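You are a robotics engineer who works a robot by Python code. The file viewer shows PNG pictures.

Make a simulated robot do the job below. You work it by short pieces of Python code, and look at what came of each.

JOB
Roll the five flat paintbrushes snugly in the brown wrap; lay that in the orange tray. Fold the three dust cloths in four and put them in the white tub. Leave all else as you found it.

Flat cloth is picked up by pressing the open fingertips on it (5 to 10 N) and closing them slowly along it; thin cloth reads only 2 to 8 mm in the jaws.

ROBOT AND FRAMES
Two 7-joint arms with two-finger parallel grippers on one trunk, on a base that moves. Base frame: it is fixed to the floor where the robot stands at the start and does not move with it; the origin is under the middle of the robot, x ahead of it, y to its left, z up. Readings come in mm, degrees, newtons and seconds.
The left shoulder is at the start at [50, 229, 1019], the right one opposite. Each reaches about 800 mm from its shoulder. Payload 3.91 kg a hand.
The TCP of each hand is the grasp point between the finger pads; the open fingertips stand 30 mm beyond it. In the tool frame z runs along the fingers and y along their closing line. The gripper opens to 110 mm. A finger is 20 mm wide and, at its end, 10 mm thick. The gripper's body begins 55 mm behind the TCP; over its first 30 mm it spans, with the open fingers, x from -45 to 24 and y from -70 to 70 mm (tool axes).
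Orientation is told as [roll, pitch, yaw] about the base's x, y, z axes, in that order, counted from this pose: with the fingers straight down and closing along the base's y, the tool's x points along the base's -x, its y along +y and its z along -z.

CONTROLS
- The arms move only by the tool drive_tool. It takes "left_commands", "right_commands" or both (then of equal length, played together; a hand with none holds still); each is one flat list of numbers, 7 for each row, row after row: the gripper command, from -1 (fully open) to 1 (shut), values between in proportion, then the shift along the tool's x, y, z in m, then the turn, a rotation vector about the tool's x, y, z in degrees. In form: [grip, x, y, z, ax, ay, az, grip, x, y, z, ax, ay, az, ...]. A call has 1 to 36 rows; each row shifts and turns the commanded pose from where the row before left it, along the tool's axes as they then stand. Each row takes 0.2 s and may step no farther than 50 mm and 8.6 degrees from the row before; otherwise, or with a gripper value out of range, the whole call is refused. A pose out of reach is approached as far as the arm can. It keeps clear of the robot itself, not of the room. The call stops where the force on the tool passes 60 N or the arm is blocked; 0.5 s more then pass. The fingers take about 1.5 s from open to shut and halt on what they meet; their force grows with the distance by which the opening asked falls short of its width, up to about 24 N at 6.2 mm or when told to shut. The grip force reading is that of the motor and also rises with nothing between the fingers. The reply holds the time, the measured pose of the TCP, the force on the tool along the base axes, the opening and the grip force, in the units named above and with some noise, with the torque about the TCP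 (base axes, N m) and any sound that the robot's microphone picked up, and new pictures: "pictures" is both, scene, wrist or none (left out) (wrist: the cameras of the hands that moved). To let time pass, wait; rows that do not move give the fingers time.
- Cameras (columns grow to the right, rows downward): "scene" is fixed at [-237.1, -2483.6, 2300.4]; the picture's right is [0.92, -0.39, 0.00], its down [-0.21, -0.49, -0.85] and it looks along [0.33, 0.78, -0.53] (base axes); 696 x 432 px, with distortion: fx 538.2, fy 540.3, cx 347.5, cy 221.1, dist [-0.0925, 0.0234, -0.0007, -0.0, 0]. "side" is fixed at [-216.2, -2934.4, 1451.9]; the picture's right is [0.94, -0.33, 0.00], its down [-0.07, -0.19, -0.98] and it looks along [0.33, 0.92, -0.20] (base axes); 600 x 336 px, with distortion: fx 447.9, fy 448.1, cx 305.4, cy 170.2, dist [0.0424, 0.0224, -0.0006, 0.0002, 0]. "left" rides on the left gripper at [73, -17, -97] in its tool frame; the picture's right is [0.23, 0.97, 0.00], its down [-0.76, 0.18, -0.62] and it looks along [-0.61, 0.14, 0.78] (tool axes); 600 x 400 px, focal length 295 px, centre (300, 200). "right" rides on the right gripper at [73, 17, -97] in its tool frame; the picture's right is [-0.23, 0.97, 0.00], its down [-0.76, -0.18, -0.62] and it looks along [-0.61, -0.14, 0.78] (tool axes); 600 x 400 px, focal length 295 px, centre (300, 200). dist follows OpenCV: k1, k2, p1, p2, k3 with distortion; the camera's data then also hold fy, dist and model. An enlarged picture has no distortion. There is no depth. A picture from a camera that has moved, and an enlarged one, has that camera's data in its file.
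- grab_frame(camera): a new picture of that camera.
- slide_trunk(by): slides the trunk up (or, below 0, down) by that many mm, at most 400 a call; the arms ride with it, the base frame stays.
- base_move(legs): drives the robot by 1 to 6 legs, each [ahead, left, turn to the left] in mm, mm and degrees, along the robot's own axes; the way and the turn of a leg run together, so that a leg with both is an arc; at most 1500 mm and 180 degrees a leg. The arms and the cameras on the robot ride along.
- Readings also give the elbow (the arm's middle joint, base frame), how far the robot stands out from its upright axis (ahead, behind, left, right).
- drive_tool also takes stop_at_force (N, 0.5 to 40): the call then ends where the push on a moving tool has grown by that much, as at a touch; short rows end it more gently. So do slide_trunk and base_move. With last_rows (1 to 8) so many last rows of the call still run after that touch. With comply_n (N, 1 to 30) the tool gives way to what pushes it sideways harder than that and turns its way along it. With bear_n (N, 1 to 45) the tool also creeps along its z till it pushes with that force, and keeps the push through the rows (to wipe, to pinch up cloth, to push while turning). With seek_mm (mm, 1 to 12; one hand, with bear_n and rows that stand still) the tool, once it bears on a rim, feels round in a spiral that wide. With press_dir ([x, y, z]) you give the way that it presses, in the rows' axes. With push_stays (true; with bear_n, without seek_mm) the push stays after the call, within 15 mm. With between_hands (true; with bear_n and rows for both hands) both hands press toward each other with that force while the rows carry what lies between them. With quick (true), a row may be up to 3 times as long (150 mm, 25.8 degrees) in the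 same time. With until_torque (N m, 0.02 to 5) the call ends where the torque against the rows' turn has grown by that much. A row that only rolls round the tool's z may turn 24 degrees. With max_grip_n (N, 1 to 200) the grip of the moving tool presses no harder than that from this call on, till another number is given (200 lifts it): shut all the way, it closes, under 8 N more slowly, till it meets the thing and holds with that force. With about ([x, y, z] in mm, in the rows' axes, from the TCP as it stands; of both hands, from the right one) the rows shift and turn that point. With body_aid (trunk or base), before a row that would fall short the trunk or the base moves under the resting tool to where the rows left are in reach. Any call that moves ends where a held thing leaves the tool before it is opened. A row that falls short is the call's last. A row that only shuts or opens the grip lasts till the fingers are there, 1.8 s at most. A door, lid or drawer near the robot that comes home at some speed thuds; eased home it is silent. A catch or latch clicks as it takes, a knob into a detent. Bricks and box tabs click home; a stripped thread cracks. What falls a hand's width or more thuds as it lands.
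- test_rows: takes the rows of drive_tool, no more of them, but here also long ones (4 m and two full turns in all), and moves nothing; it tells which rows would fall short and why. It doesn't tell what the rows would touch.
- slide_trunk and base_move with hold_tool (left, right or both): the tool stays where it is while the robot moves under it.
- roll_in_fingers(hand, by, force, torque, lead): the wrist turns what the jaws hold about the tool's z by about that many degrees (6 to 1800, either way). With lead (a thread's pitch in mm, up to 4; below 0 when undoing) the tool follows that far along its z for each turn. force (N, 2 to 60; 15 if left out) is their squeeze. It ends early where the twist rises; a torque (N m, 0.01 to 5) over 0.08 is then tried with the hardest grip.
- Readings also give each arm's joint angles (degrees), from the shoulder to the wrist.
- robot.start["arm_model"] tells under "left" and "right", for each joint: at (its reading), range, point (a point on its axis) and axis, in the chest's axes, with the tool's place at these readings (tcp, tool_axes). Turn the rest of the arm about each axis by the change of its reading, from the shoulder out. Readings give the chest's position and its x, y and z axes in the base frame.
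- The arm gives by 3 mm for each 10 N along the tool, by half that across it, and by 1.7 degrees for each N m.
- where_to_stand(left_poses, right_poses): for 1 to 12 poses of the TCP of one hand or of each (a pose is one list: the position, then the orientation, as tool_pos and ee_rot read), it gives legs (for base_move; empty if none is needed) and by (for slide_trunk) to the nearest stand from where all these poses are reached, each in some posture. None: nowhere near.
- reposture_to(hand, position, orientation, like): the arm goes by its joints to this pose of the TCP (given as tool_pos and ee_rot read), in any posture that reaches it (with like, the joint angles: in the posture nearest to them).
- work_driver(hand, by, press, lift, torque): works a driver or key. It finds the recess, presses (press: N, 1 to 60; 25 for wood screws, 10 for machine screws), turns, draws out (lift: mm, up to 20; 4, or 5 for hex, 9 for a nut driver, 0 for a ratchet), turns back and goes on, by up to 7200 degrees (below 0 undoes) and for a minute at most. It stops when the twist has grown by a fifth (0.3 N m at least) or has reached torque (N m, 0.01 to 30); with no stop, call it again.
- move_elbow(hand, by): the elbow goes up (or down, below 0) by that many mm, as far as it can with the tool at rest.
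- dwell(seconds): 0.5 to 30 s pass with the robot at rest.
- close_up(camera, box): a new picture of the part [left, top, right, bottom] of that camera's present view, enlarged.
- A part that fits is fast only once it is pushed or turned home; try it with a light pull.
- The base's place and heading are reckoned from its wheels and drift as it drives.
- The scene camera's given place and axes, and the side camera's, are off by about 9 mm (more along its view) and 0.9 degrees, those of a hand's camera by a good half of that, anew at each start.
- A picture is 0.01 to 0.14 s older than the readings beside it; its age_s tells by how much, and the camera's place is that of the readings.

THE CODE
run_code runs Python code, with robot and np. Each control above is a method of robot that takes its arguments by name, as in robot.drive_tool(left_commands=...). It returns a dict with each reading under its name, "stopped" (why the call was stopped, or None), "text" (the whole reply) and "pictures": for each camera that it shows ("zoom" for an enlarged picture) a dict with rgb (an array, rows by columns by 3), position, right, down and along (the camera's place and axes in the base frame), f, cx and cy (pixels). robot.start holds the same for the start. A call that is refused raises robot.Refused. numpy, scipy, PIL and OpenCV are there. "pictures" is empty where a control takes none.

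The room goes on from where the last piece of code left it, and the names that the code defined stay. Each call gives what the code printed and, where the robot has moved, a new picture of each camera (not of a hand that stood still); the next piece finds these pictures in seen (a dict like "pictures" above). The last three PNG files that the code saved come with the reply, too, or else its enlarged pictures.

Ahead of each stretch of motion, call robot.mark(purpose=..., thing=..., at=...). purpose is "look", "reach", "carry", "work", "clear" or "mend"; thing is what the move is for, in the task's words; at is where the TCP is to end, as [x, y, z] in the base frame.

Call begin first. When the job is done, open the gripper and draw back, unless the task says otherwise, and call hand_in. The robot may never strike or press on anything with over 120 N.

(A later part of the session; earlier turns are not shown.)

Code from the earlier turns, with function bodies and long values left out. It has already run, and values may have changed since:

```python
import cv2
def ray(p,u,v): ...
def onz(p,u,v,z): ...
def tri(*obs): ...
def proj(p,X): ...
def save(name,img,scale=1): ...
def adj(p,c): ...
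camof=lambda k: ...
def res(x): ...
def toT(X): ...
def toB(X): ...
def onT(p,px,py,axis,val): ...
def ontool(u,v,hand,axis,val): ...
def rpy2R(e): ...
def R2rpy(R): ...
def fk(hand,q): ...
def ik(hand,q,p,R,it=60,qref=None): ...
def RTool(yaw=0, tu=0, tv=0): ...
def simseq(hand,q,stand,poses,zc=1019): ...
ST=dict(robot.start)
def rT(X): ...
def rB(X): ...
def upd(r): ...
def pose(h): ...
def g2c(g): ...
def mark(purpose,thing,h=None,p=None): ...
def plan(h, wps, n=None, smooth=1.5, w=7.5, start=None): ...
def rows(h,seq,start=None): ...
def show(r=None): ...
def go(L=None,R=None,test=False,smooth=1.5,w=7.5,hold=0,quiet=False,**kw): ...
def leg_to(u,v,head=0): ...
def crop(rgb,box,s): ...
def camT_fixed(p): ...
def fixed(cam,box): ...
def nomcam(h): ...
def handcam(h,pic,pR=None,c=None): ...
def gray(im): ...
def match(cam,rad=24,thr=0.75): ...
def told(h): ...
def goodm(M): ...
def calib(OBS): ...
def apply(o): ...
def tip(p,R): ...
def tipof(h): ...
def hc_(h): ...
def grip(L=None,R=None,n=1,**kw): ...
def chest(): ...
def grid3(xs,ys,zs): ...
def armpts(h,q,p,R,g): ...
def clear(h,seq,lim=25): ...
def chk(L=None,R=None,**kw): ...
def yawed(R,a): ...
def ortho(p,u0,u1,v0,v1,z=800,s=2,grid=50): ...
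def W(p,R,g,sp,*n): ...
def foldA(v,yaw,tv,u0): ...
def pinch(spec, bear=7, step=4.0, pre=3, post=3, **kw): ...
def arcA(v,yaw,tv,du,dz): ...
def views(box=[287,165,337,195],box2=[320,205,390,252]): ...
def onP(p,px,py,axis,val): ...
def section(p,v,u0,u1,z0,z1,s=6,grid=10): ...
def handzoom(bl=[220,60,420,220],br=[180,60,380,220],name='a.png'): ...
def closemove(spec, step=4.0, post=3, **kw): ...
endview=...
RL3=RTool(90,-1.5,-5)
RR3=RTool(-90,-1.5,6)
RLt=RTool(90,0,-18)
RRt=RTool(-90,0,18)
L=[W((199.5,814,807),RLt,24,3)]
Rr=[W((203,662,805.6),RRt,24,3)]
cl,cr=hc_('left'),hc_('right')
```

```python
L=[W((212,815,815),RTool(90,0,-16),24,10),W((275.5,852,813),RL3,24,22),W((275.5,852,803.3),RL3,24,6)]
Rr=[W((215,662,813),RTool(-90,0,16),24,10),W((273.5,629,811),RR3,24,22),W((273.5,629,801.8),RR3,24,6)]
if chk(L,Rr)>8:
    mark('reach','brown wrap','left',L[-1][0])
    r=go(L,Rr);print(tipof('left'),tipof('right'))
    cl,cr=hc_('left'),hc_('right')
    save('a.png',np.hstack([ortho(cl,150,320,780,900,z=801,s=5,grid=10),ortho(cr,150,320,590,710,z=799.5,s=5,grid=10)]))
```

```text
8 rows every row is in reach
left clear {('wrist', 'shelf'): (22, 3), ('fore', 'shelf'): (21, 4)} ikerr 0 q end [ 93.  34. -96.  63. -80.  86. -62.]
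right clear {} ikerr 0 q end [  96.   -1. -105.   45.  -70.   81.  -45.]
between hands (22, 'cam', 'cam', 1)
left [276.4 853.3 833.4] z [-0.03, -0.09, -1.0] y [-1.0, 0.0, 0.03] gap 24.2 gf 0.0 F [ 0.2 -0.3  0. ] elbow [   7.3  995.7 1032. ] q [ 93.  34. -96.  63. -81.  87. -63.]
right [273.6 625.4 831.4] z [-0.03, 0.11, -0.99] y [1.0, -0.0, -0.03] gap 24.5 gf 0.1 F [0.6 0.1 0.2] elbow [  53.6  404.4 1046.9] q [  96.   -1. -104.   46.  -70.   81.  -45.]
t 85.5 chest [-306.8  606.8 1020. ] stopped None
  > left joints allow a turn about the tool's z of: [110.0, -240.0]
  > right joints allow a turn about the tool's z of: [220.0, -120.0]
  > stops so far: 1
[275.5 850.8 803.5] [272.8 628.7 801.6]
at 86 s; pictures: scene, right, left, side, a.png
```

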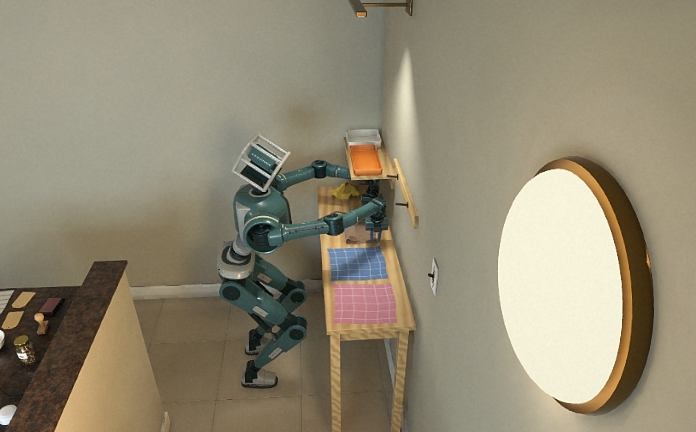

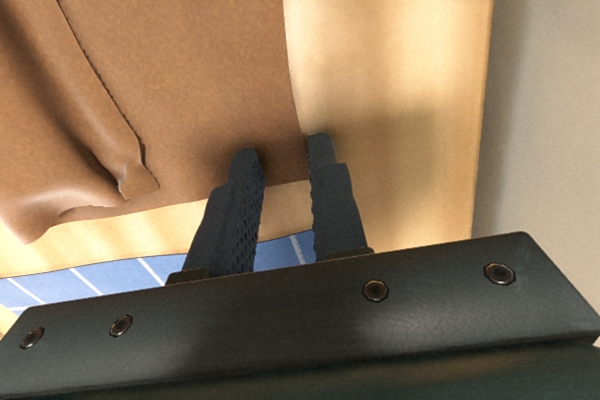

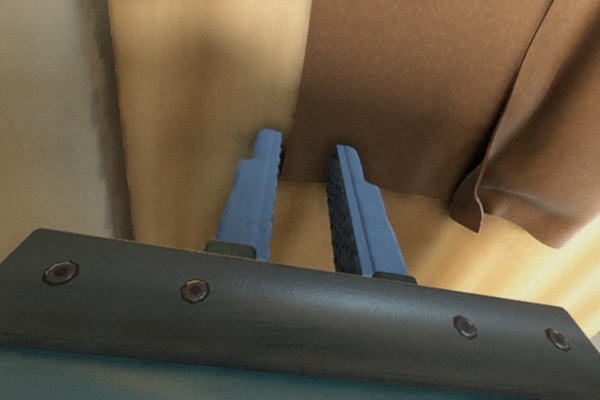

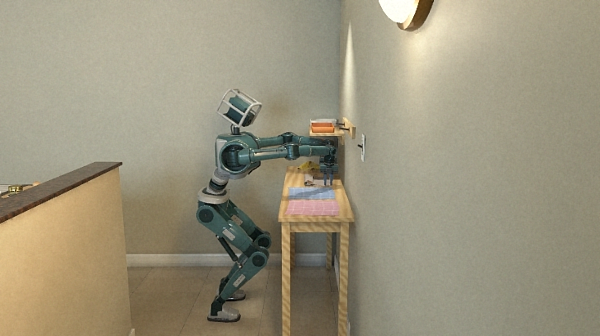

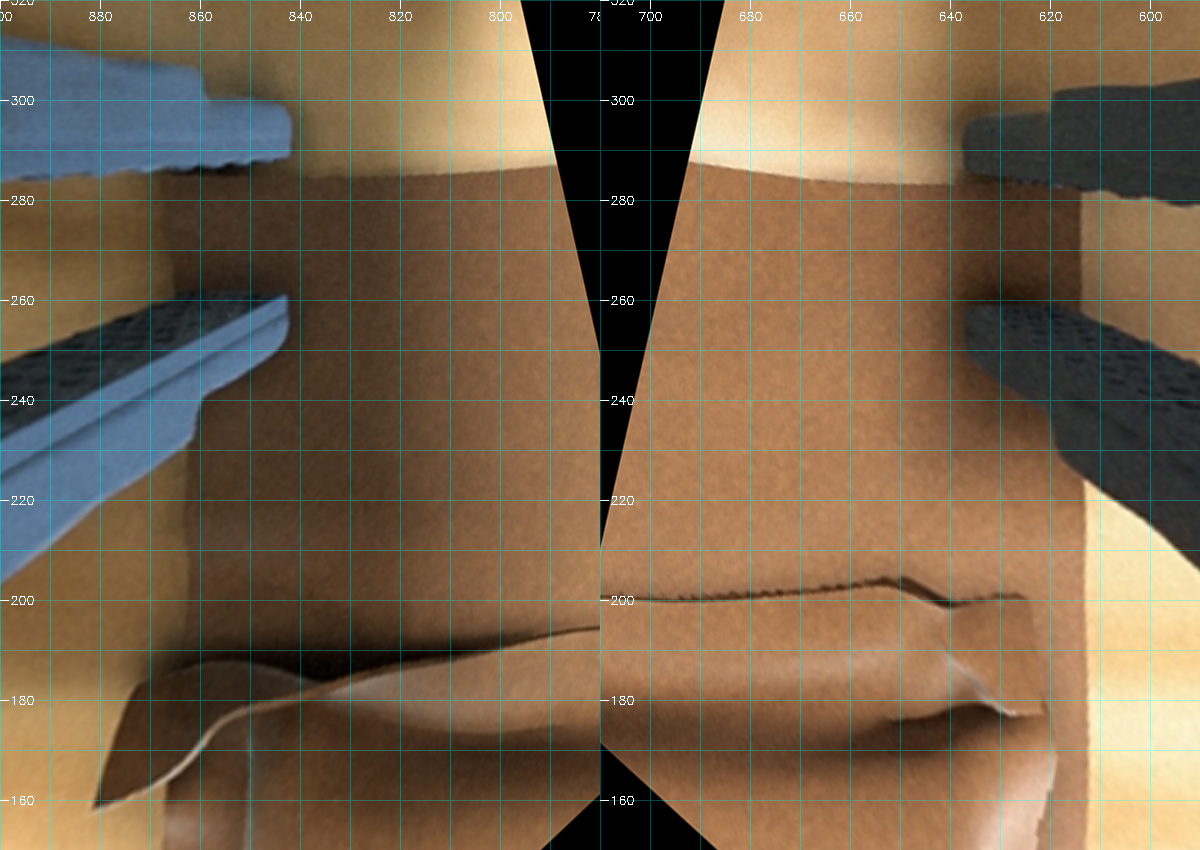

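```python
mark('work','brown wrap','left')
r=pinch({'left':(-1,0,0),'right':(-1,0,0)})
zl,zr=handzoom([230,20,410,200],[190,20,370,200])
sa,sb=endview(170,310)
```

```text
left [266.4 852.7 830.7] z [-0.02, -0.08, -1.0] y [-1.0, 0.0, 0.02] gap 2.5 gf 14.9 F [ 1.6 -0.6  6.3] elbow [   2.1 1004.3 1032.1] q [ 93.  36. -96.  67. -81.  86. -60.]
right [263.7 625.8 829.5] z [-0.02, 0.11, -0.99] y [1.0, -0.01, -0.02] gap 2.5 gf 15.0 F [2.3 0.5 7.3] elbow [  53.4  394.9 1048.9] q [  96.    1. -104.   50.  -71.   79.  -42.]
t 88.1 chest [-307.8  606.7 1019.8] stopped None
  > left joints allow a turn about the tool's z of: [110.0, -230.0]
  > right joints allow a turn about the tool's z of: [220.0, -130.0]
  > stops so far: 1
left tip [265.7 850.2 800.8]
right tip [263.  629.1 799.7]
at 88 s; pictures: scene, right, left, side, a.png, c.png
```

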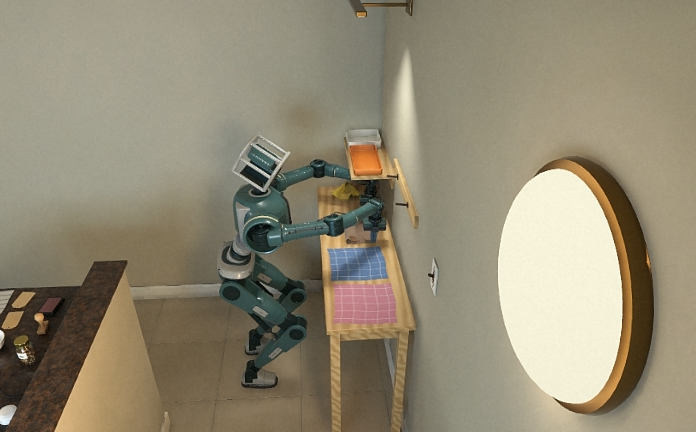

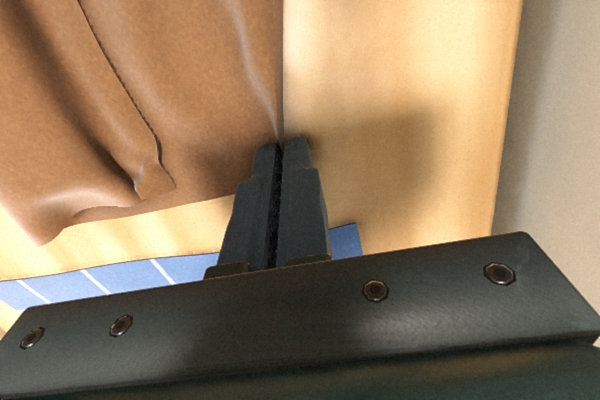

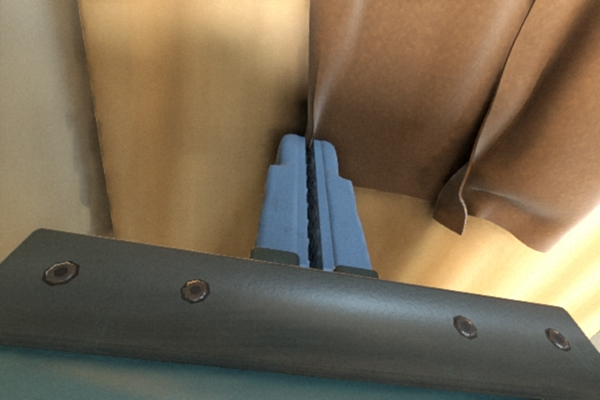

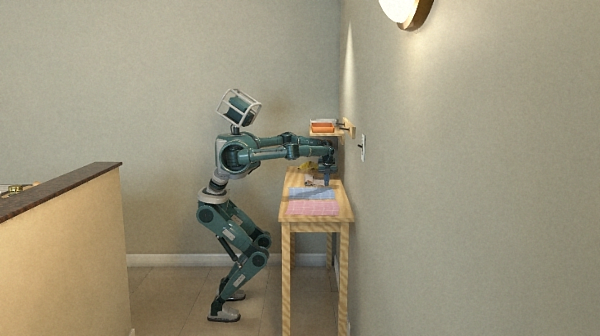

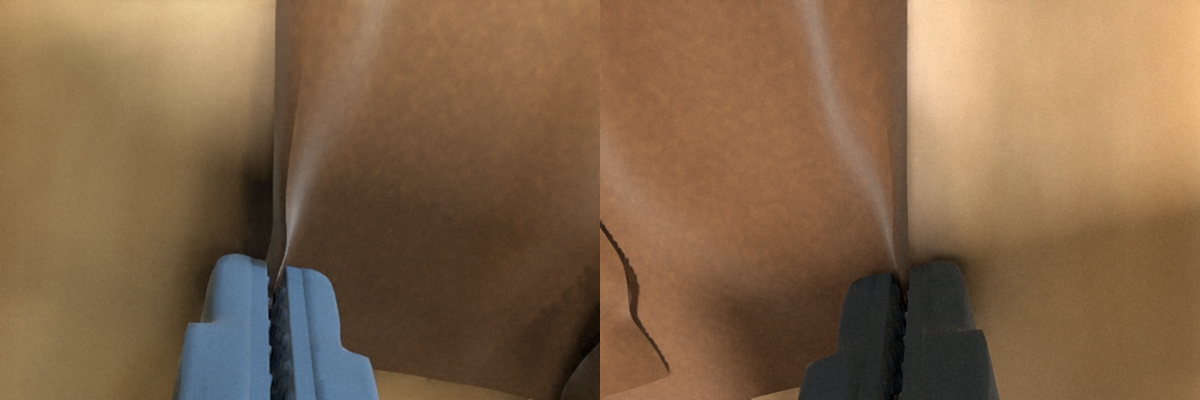

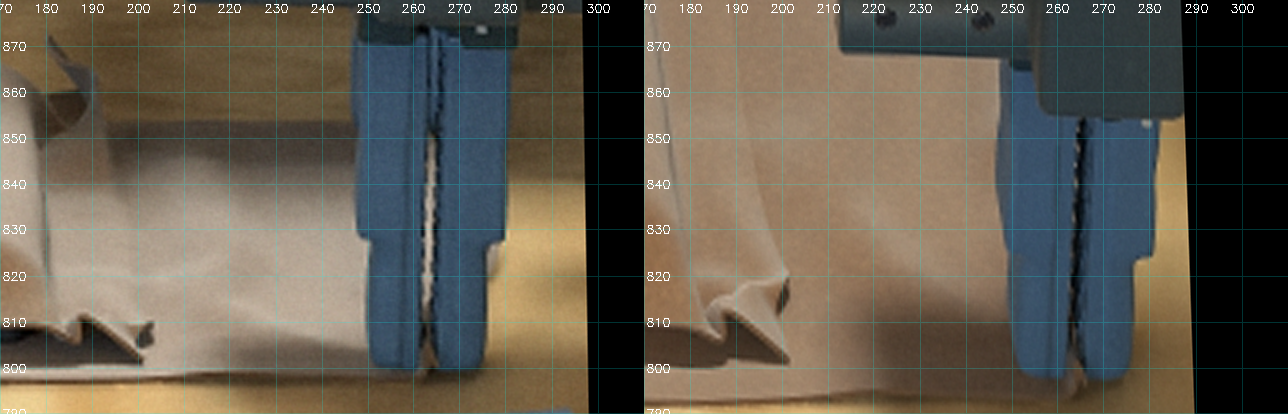

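```python
def arcB(v,yaw,tv,du,dz,k=1.):
    pts=[(260,815,10),(251,834,24),(230,861,37),(194,878,38),(160,875,35),(135,858,31),(123,838,28)]
    return [W((180+(u-180)*k+du,v,802+(z-802)*k+dz),RTool(yaw,t,tv),0,14) for u,z,t in pts]
L=arcB(850,90,-7,0,0);Rr=arcB(629,-90,7,2,-1,0.955)
if chk(L,Rr)>8:
    mark('work','brown wrap','left',L[-1][0])
    r=go(L,Rr);print(tipof('left'),tipof('right'))
    sa,sb=endview(90,230);zl,zr=handzoom([150,0,450,200],[150,0,450,200])
```

```text
17 rows every row is in reach
left clear {('fore', 'shelf'): (22, 2), ('wrist', 'shelf'): (15, 4)} ikerr 0 q end [  98.   73.  -96.  132. -109.   69.  -29.]
right clear {} ikerr 0 q end [ 116.   14. -113.  116. -104.   63.   16.]
between hands (35, 'cam', 'cam', 0)
left [108.  853.9 860.8] z [0.46, -0.13, -0.88] y [-0.89, -0.0, -0.47] gap 2.2 gf 14.6 F [ 0.1 -2.5  0.3] elbow [-152.4 1127.6 1029. ] q [  96.   73.  -95.  132. -109.   69.  -29.]
right [112.7 625.2 858.6] z [0.46, 0.13, -0.88] y [0.88, 0.0, 0.47] gap 2.5 gf 14.5 F [0.5 2.2 0.1] elbow [  24.9  322.9 1140. ] q [ 115.   14. -112.  116. -105.   64.   16.]
t 92.0 chest [-306.9  606.9 1017.9] stopped None
  > left joints allow a turn about the tool's z of: [140.0, -200.0]
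  > right joints allow a turn about the tool's z of: [190.0, -190.0]
  > stops so far: 1
[121.8 850.1 834.5] [126.6 629.  832.3]
at 92 s; pictures: scene, right, left, side, c.png, a.png
```

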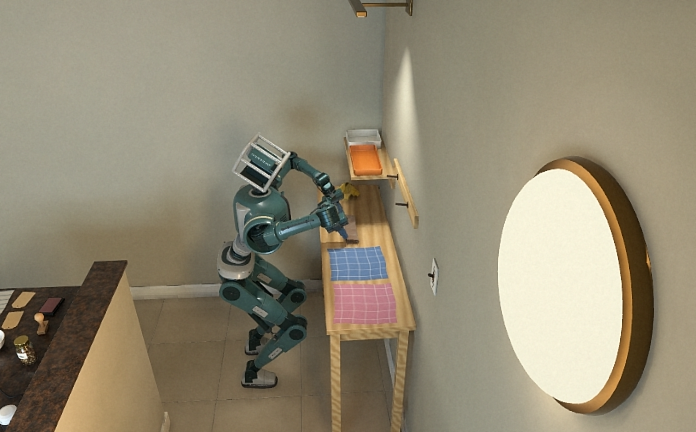

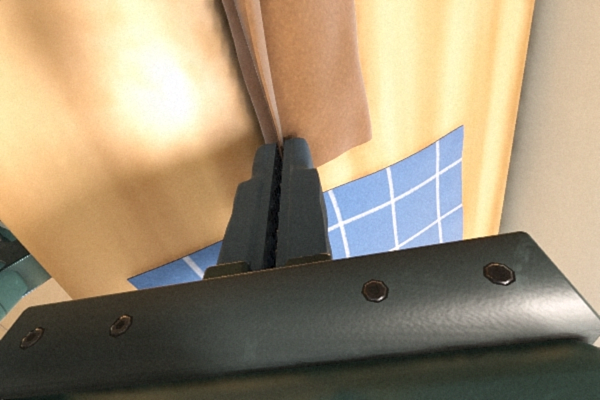

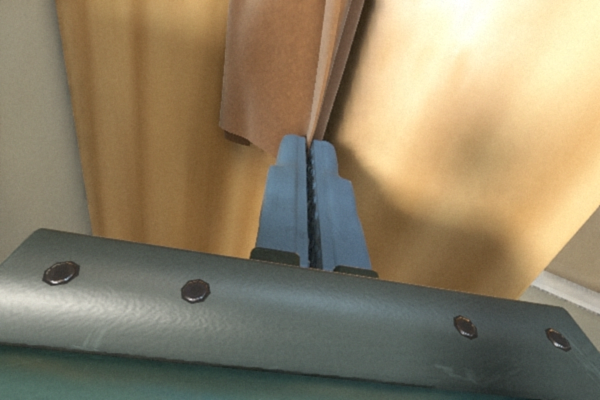

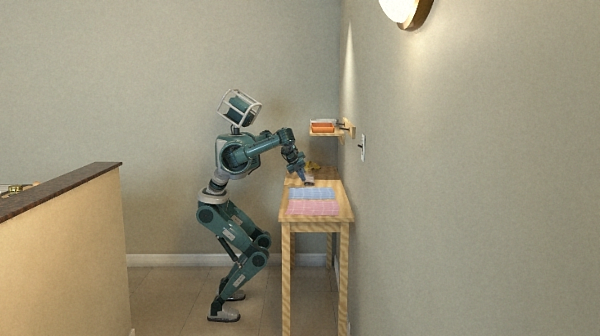

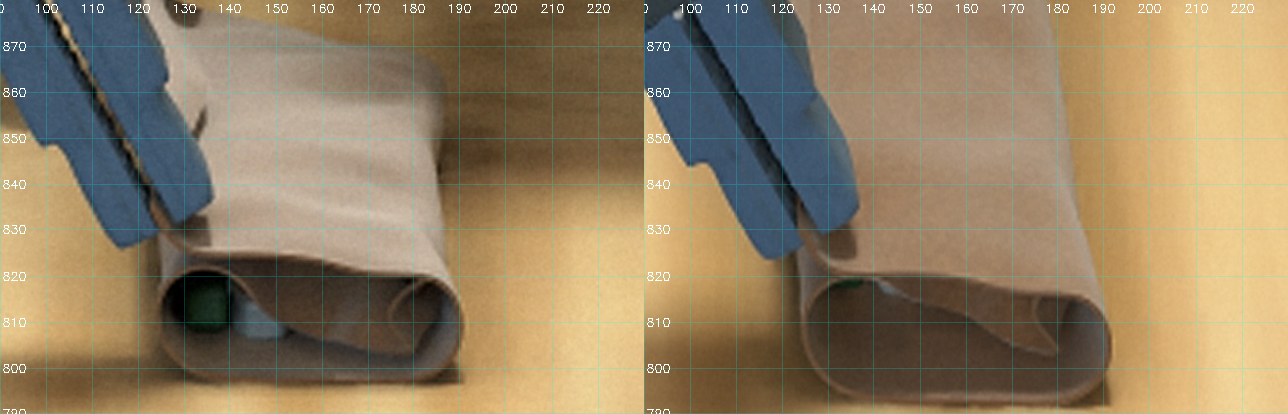

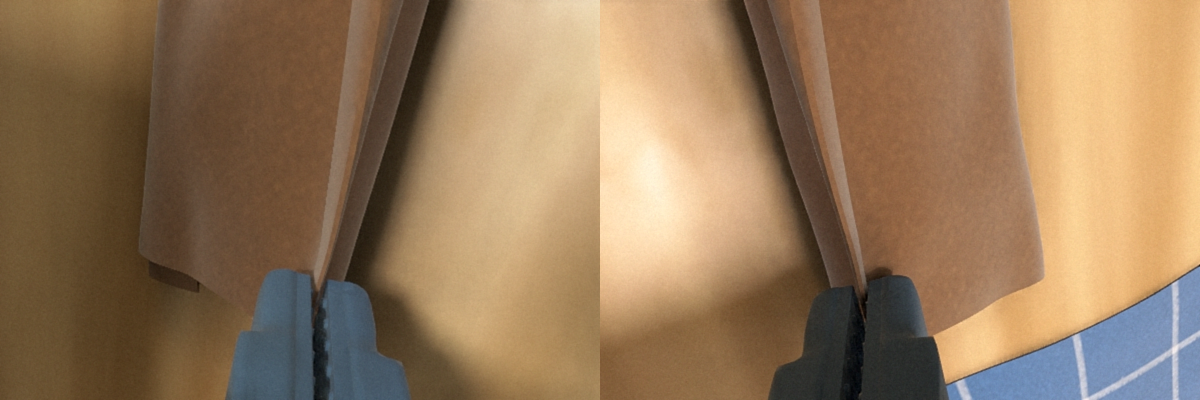

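```python
RL4=RTool(90,26,-7);RR4=RTool(-90,26,7)
L=[W((108,848.8,828),RL4,0,5),W((105,848.8,814),RL4,0,5)];Rr=[W((111,630.2,826),RR4,0,5),W((108,630.2,812),RR4,0,5)]
if chk(L,Rr)>8:
    mark('work','brown wrap','left',L[-1][0])
    r=go(L,Rr);print(tipof('left'),tipof('right'))
    sa,sb=endview(80,220);zl,zr=handzoom([150,0,450,200],[150,0,450,200])
```

```text
8 rows every row is in reach
left clear {} ikerr 0 q end [  94.   74.  -97.  135. -111.   69.  -27.]
right clear {} ikerr 0 q end [ 113.   13. -113.  118. -106.   64.   19.]
between hands (39, 'cam', 'cam', 7)
left [ 92.6 852.9 841. ] z [0.44, -0.12, -0.89] y [-0.9, 0.0, -0.44] gap 2.2 gf 14.9 F [ 0.2 -1.   0.2] elbow [-157.2 1129.  1023. ] q [  94.   74.  -97.  135. -111.   68.  -27.]
right [ 95.  626.6 838.3] z [0.43, 0.11, -0.89] y [0.9, 0.0, 0.44] gap 2.5 gf 15.0 F [0.8 1.2 0.1] elbow [  29.1  332.8 1135.1] q [ 114.   12. -113.  118. -106.   64.   20.]
t 94.0 chest [-306.8  606.8 1018.1] stopped None
  > left joints allow a turn about the tool's z of: [140.0, -200.0]
  > right joints allow a turn about the tool's z of: [180.0, -190.0]
  > stops so far: 1
[105.8 849.2 814.3] [108.1 630.1 811.5]
at 94 s; pictures: scene, right, left, side, c.png, a.png
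```

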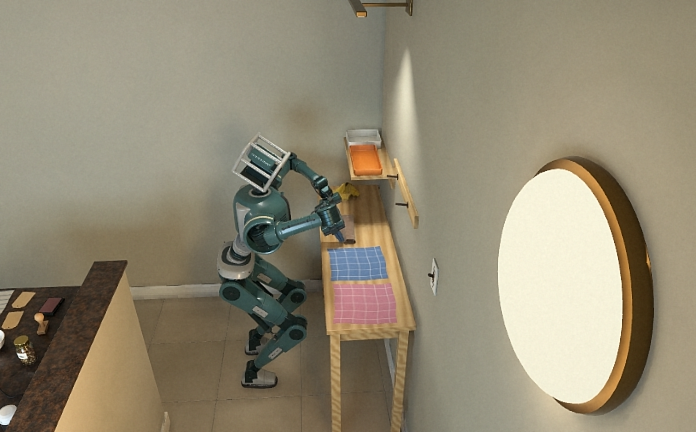

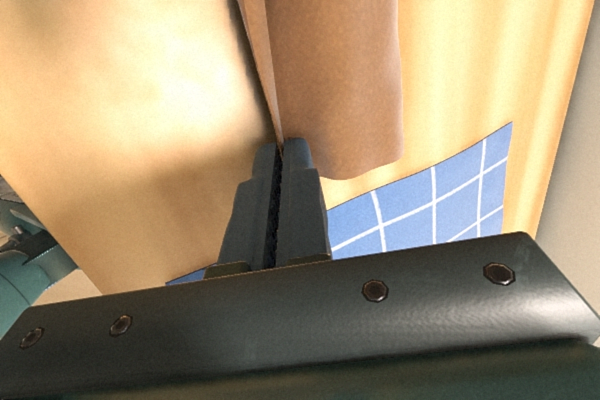

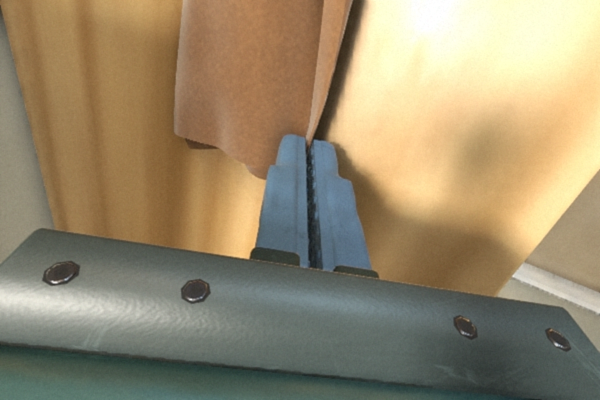

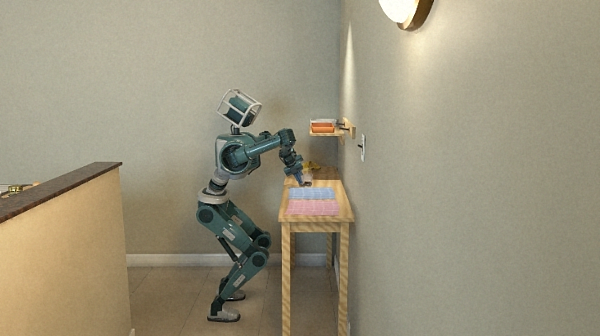

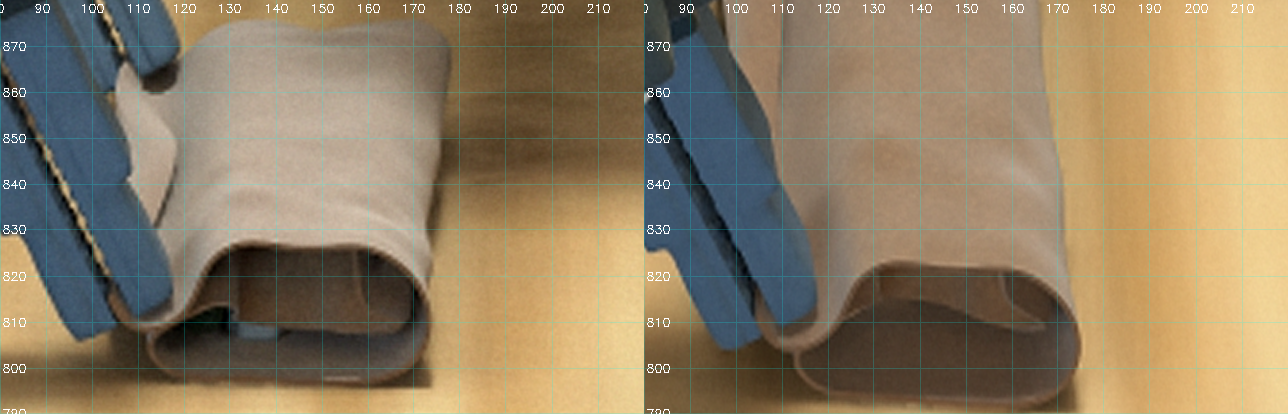

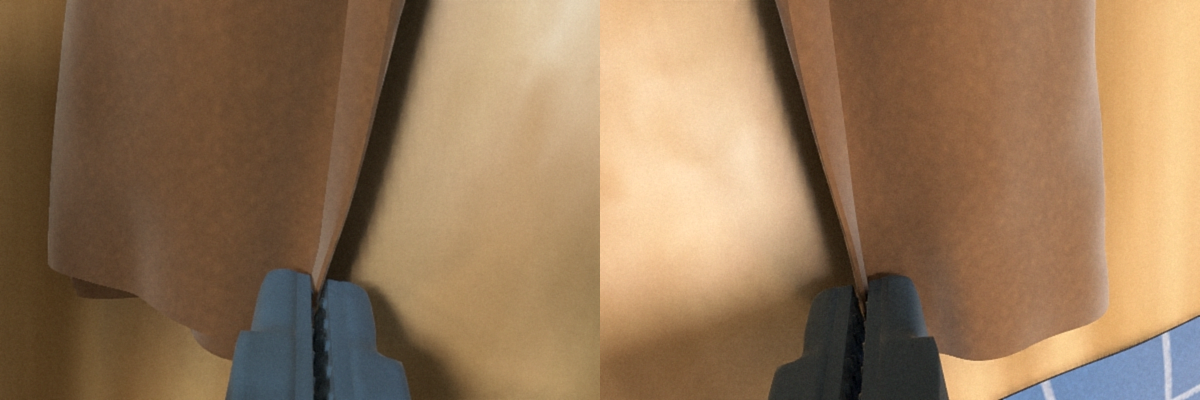

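```python
L=[W((97,849,814),RTool(90,14,-7),22,4),W((88,849,810),RTool(90,5,-7),24,5),W((70,849,811),RTool(90,3,-7),24,7),W((68,849,826),RTool(90,3,-7),30,10)]
Rr=[W((99,630,812),RTool(-90,14,7),22,4),W((90,630,808),RTool(-90,5,7),24,5),W((72,630,809),RTool(-90,3,7),24,7),W((70,630,824),RTool(-90,3,7),30,10)]
if chk(L,Rr)>8:
    mark('clear','brown wrap','left',L[-1][0])
    r=go(L,Rr);print(tipof('left'),tipof('right'))
    sa,sb=endview(70,210)
    cl,cr=hc_('left'),hc_('right')
    save('a.png',np.hstack([ortho(cl,40,220,740,900,z=812,s=3.6,grid=10),ortho(cr,40,220,590,750,z=811,s=3.6,grid=10)]))
```

```text
9 rows every row is in reach
left clear {} ikerr 0 q end [ 98.  68. -95. 125. -84.  83. -34.]
right clear {} ikerr 0 q end [ 111.   16. -106.  109.  -77.   67.   -0.]
between hands (38, 'cam', 'cam', 0)
left [ 66.5 852.2 856. ] z [0.05, -0.12, -0.99] y [-1.0, 0.0, -0.05] gap 30.1 gf 0.1 F [ 0.3 -0.4 -0.1] elbow [-126.5 1116.1 1039. ] q [100.  68. -96. 124. -84.  83. -34.]
right [ 69.  626.3 854.4] z [0.05, 0.13, -0.99] y [1.0, -0.0, 0.05] gap 30.4 gf 0.1 F [ 0.6  0.2 -0.2] elbow [  32.4  310.6 1113.9] q [ 110.   17. -105.  110.  -78.   68.    0.]
t 96.1 chest [-306.9  606.7 1017.5] stopped None
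  > left joints allow a turn about the tool's z of: [130.0, -200.0]
  > right joints allow a turn about the tool's z of: [220.0, -170.0]
  > stops so far: 1
[ 68.1 848.7 826.3] [ 70.6 630.1 824.7]
at 96 s; pictures: scene, right, left, side, c.png, a.png
```

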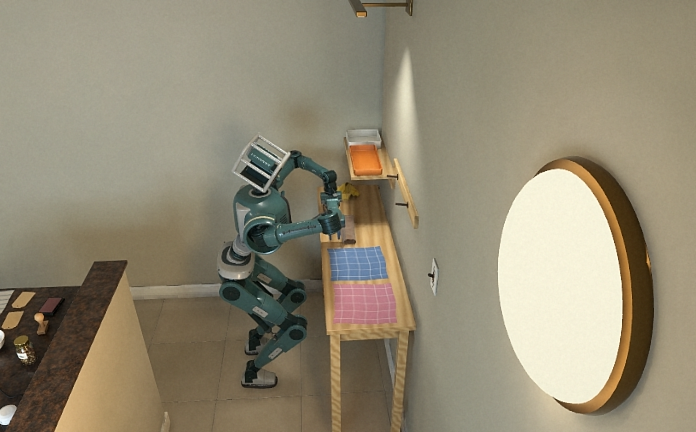

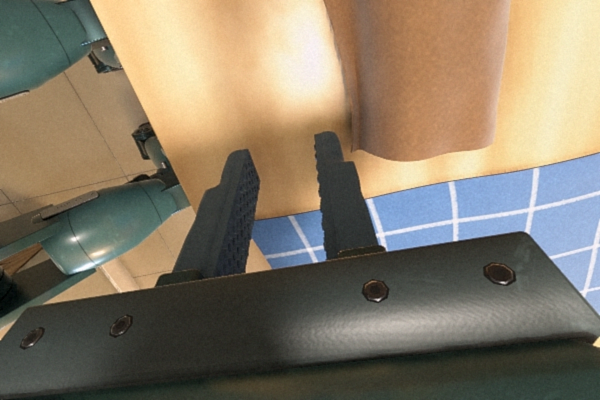

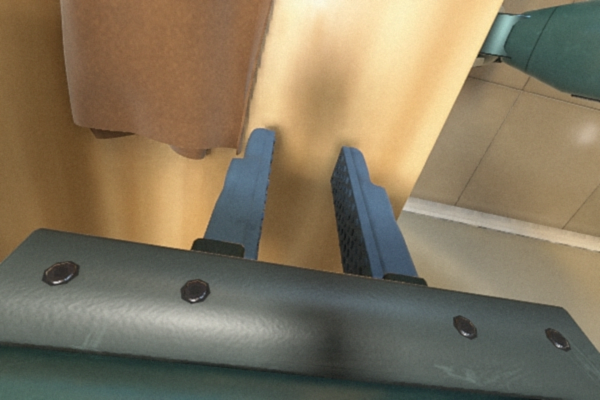

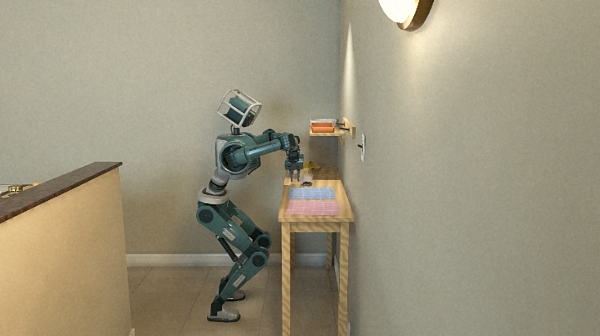

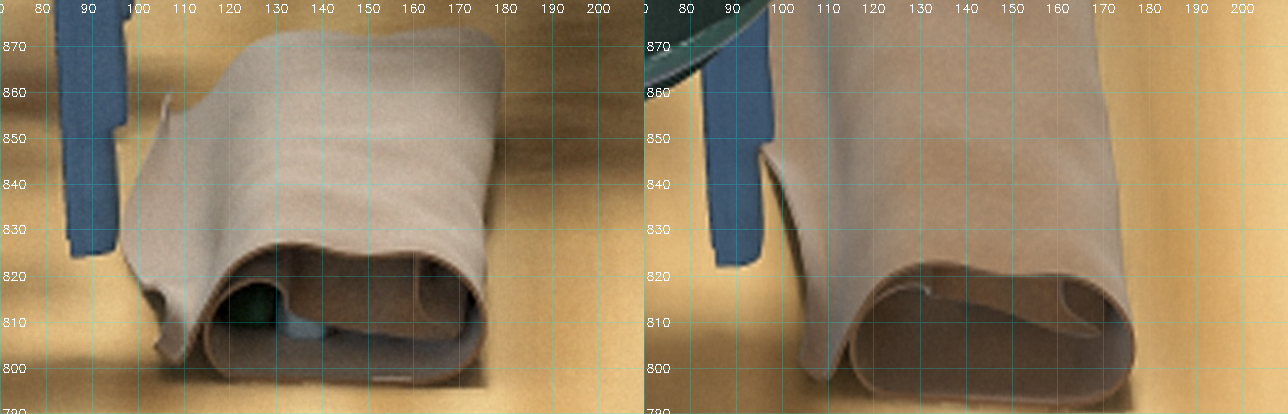

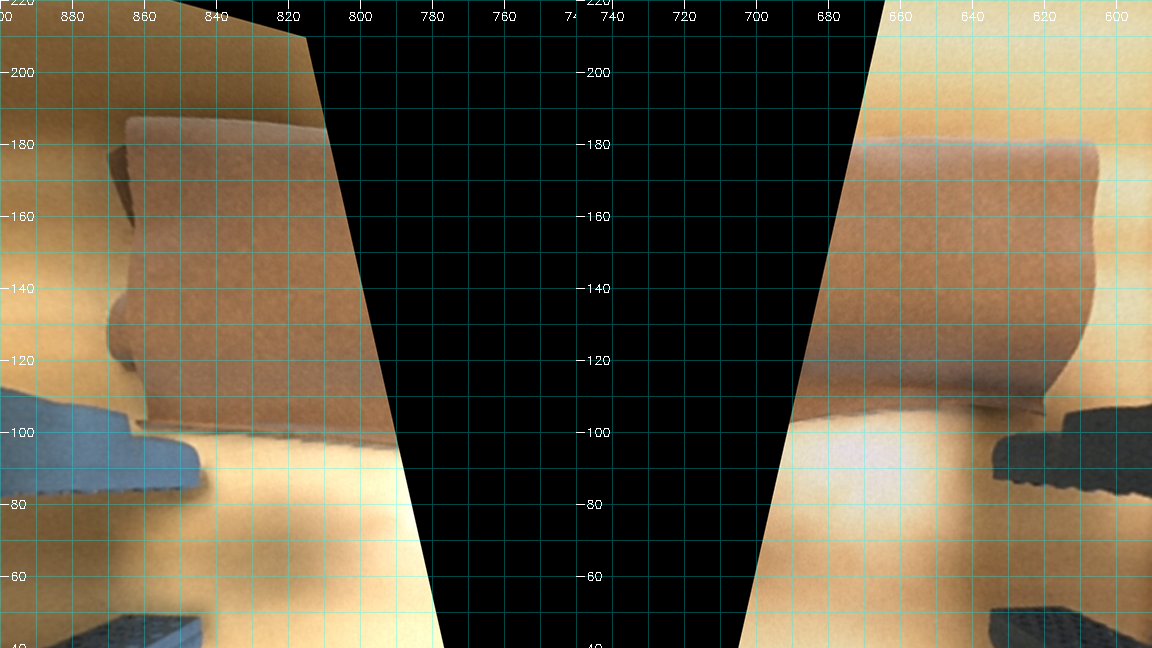

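```python
RLc=RTool(90,0,14)
L=[W((72,835,842),RTool(90,5,0),50,10),W((100,770,848),RTool(90,6,12),76,18),W((144,742,842),RLc,76,15)]
Rr=[W((70,560,850),RTool(-90,3,7),30,25),W((110,400,880),RTool(-90,3,5),30,25)]
if chk(L,Rr)>8:
    mark('reach','brown wrap','left',L[-1][0])
    r=go(L,Rr);print(tipof('left'),tipof('right'))
    cl=hc_('left')
    save('a.png',ortho(cl,60,230,640,900,z=813,s=4,grid=10))
    sa,sb=endview(70,210,v=742)
```

```text
12 rows every row is in reach
left clear {('wrist', 'shelf'): (11, 9), ('fore', 'shelf'): (11, 11)} ikerr 0 q end [102.  28. -99.  98. -85.  98. -21.]
right clear {} ikerr 0 q end [ 118.   55. -108.  115.  -74.   83.  -32.]
between hands (41, 'cam', 'cam', 0)
left [144.7 734.9 870.8] z [-0.0, 0.24, -0.97] y [-1.0, -0.01, 0.0] gap 76.6 gf 0.1 F [ 0.7 -0.2  0. ] elbow [  18.8  964.6 1072.1] q [101.  28. -98.  98. -86.  99. -21.]
right [108.6 397.4 910. ] z [0.05, 0.09, -0.99] y [1.0, 0.0, 0.05] gap 30.4 gf 0.0 F [ 0.6 -0.2 -0.2] elbow [ -78.5  136.1 1102. ] q [ 117.   55. -107.  115.  -74.   83.  -33.]
t 99.0 chest [-306.8  606.6 1019.2] stopped None
  > left joints allow a turn about the tool's z of: [150.0, -190.0]
  > right joints allow a turn about the tool's z of: [210.0, -140.0]
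  > stops so far: 1
[144.7 742.2 841.7] [110.1 400.  880.2]
at 99 s; pictures: scene, right, left, side, a.png, c.png
```

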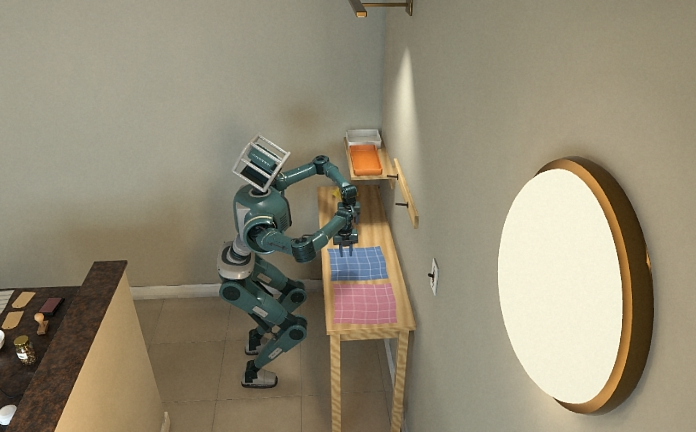

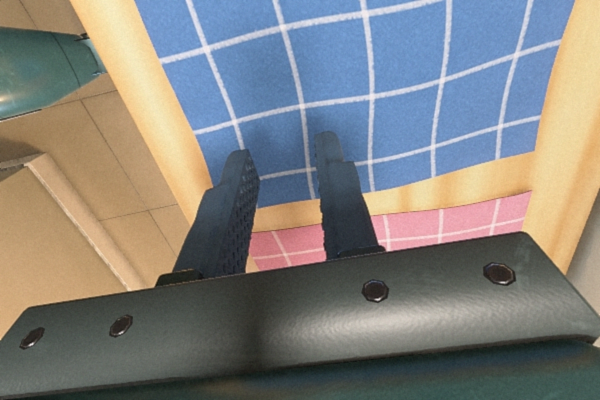

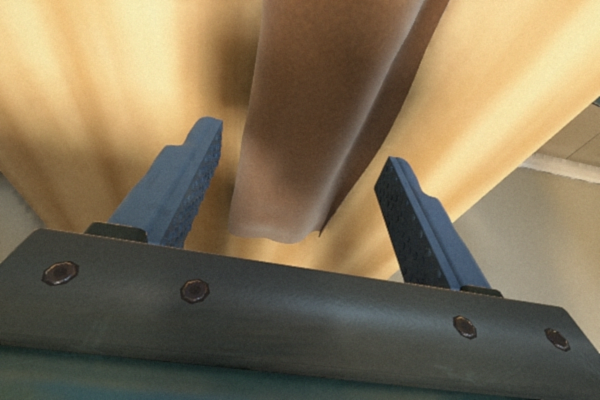

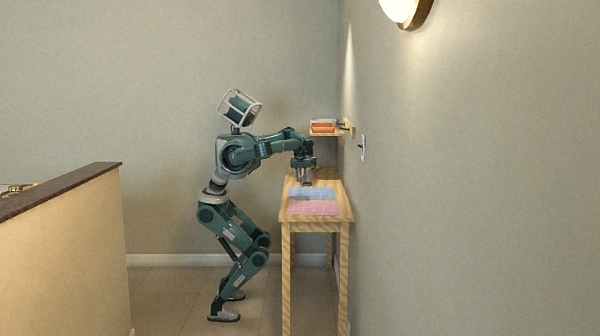

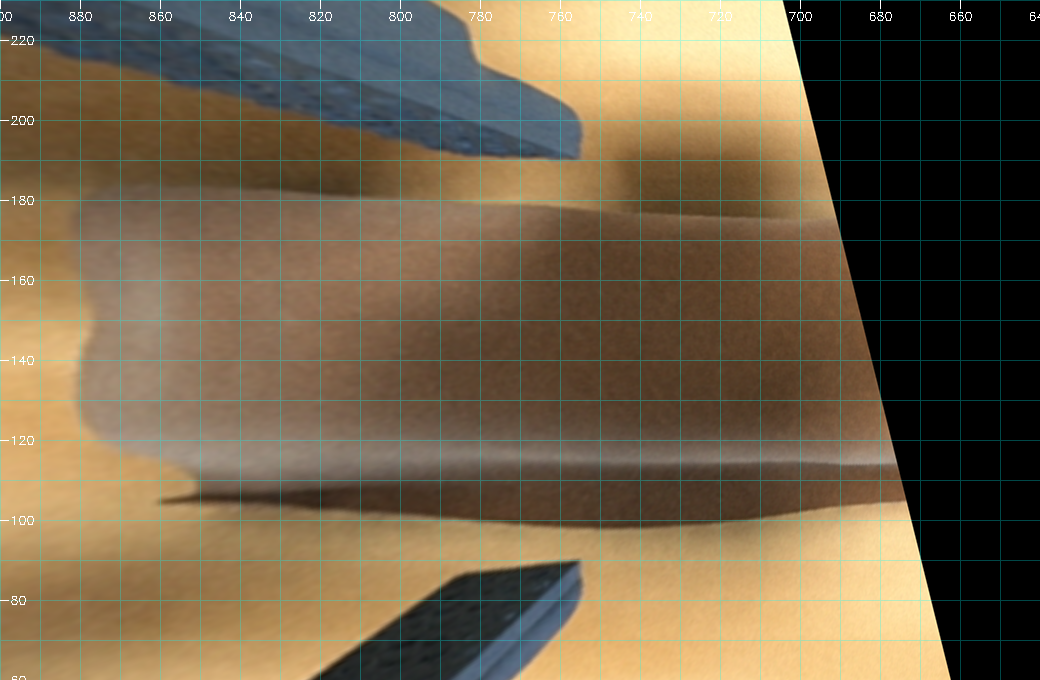

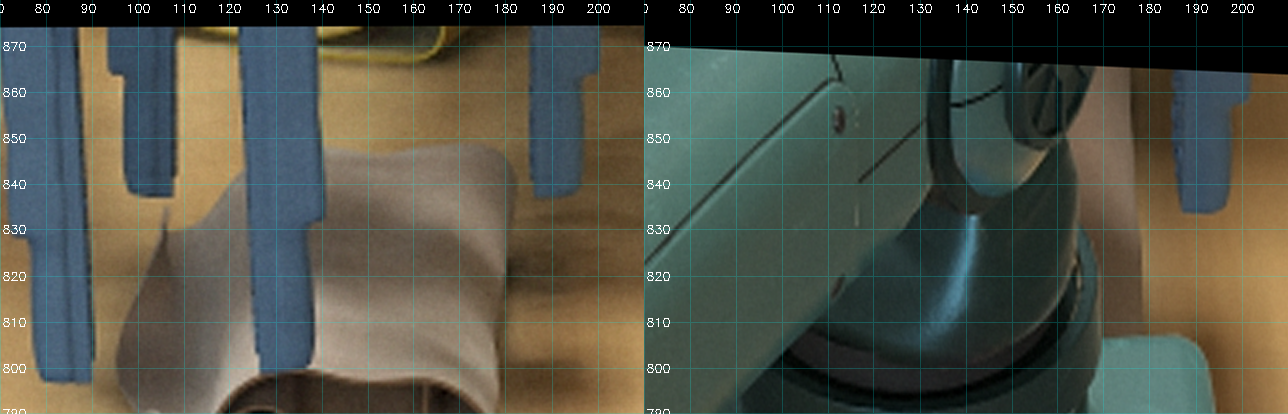

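```python
RLc=yawed(RTool(90,0,14),-1.5)
mark('reach','rolled brown wrap','left',tip((145.5,742,806),RLc))
r=go(L=[W((145.5,742,815),RLc,76,12),W((145.5,742,806),RLc,76,5)],quiet=True);print(tipof('left'),ST['left_contact_force'])
r=grip(L=0,max_grip_n=9);show();F0=np.array(ST['left_contact_force'])
L=[W((143,742,824),RLc,0,6),W((110,770,842),RLc,0,15),W((78,830,862),RLc,0,20)]
if ST['left_finger_gap']>30 and chk(L)>8:
    mark('carry','rolled brown wrap','left',L[-1][0])
    r=go(L);print(tipof('left'))
    sa=fixed('side',[280,155,330,190]);save('c.png',sa['rgb'])
    sb=fixed('scene',[310,190,380,250]);save('b.png',sb['rgb'])
```

```text
[144.8 742.3 806. ] [0.2, -0.3, 0.1]
left [144.6 735.2 835.2] z [0.0, 0.24, -0.97] y [-1.0, 0.03, 0.0] gap 51.5 gf 7.2 F [-0.  -0.2  0.7] elbow [  21.5  965.5 1054.2] q [  98.   28. -100.   99.  -89.   96.  -22.]
right [108.6 397.4 910. ] z [0.05, 0.09, -0.99] y [1.0, 0.0, 0.05] gap 30.4 gf 0.1 F [ 0.4  0.  -0.1] elbow [ -78.5  136.1 1102. ] q [ 117.   55. -107.  115.  -74.   83.  -33.]
t 103.0 chest [-306.9  606.6 1019.2] stopped None
12 rows every row is in reach
left clear {('wrist', 'shelf'): (14, 5)} ikerr 0 q end [106.  48. -98. 119. -84. 102. -22.]
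left [102.5 775.9 875.2] z [0.01, 0.24, -0.97] y [-1.0, 0.03, -0.0] gap 21.7 gf 0.0 F [ 0.3 -0.1  0. ] elbow [  -9.  1012.3 1074.9] q [103.  38. -98. 111. -85.  99. -20.]
right [108.6 397.3 910. ] z [0.05, 0.09, -0.99] y [1.0, 0.0, 0.05] gap 30.4 gf 0.1 F [ 0.5  0.2 -0.1] elbow [ -78.5  136.1 1102. ] q [ 117.   55. -107.  115.  -74.   83.  -33.]
t 105.4 chest [-306.8  606.6 1019.2] stopped stopped in row 9 (left hand): the held thing left the tool; the commanded pose is now the measured one
  > left joints allow a turn about the tool's z of: [150.0, -190.0]
  > stops so far: 1
  > stopped in row 9 (left hand): the held thing left the tool; the commanded pose is now the measured one
[102.7 783.2 846.1]
at 106 s; pictures: scene, left, side, c.png, b.png
```

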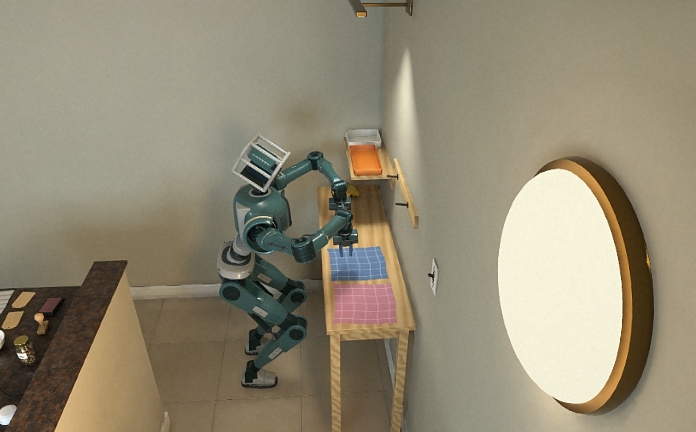

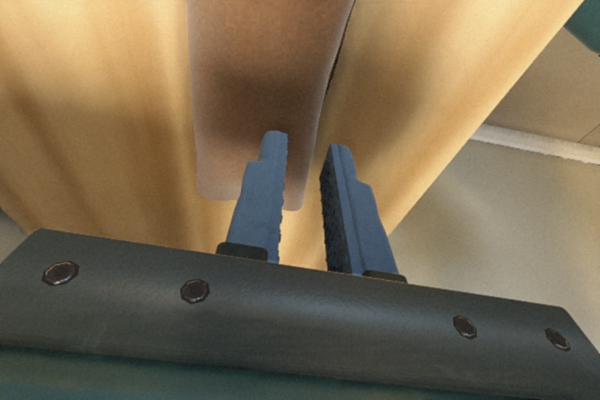

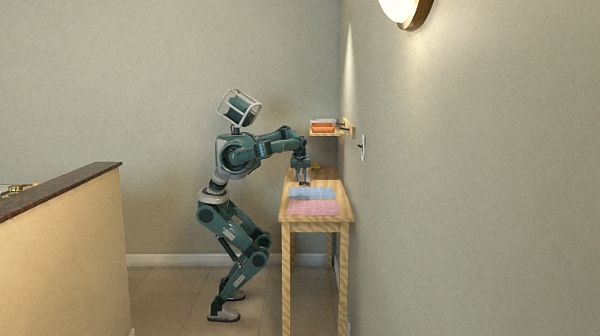

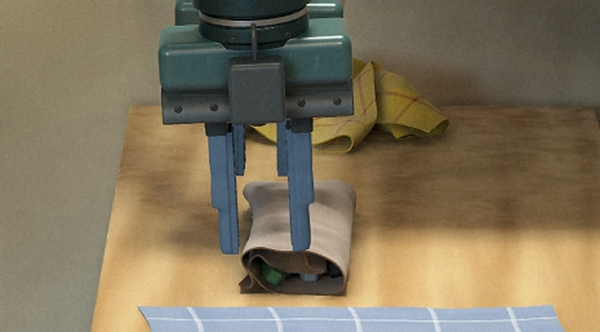

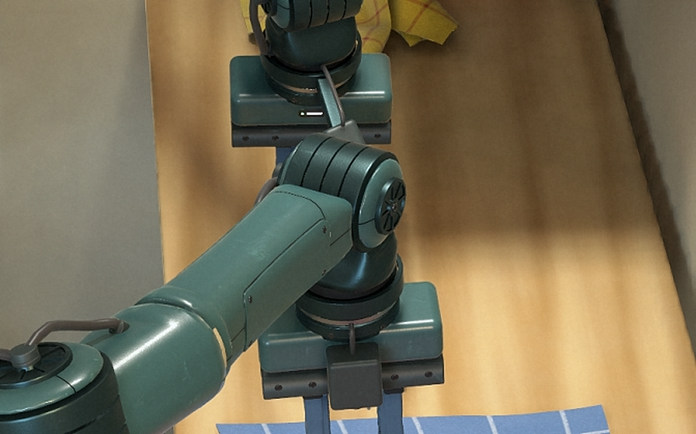

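```python
cl=hc_('left')
save('a.png',ortho(cl,50,220,680,940,z=813,s=4,grid=10))
sa=fixed('side',[294,172,320,190])
save('c.png',np.hstack([section(sa,630,70,200,785,870,s=6),cv2.resize(sa['rgb'],(int(600*510/332),510))]))
```

```text
at 106 s; pictures: a.png, c.png
```

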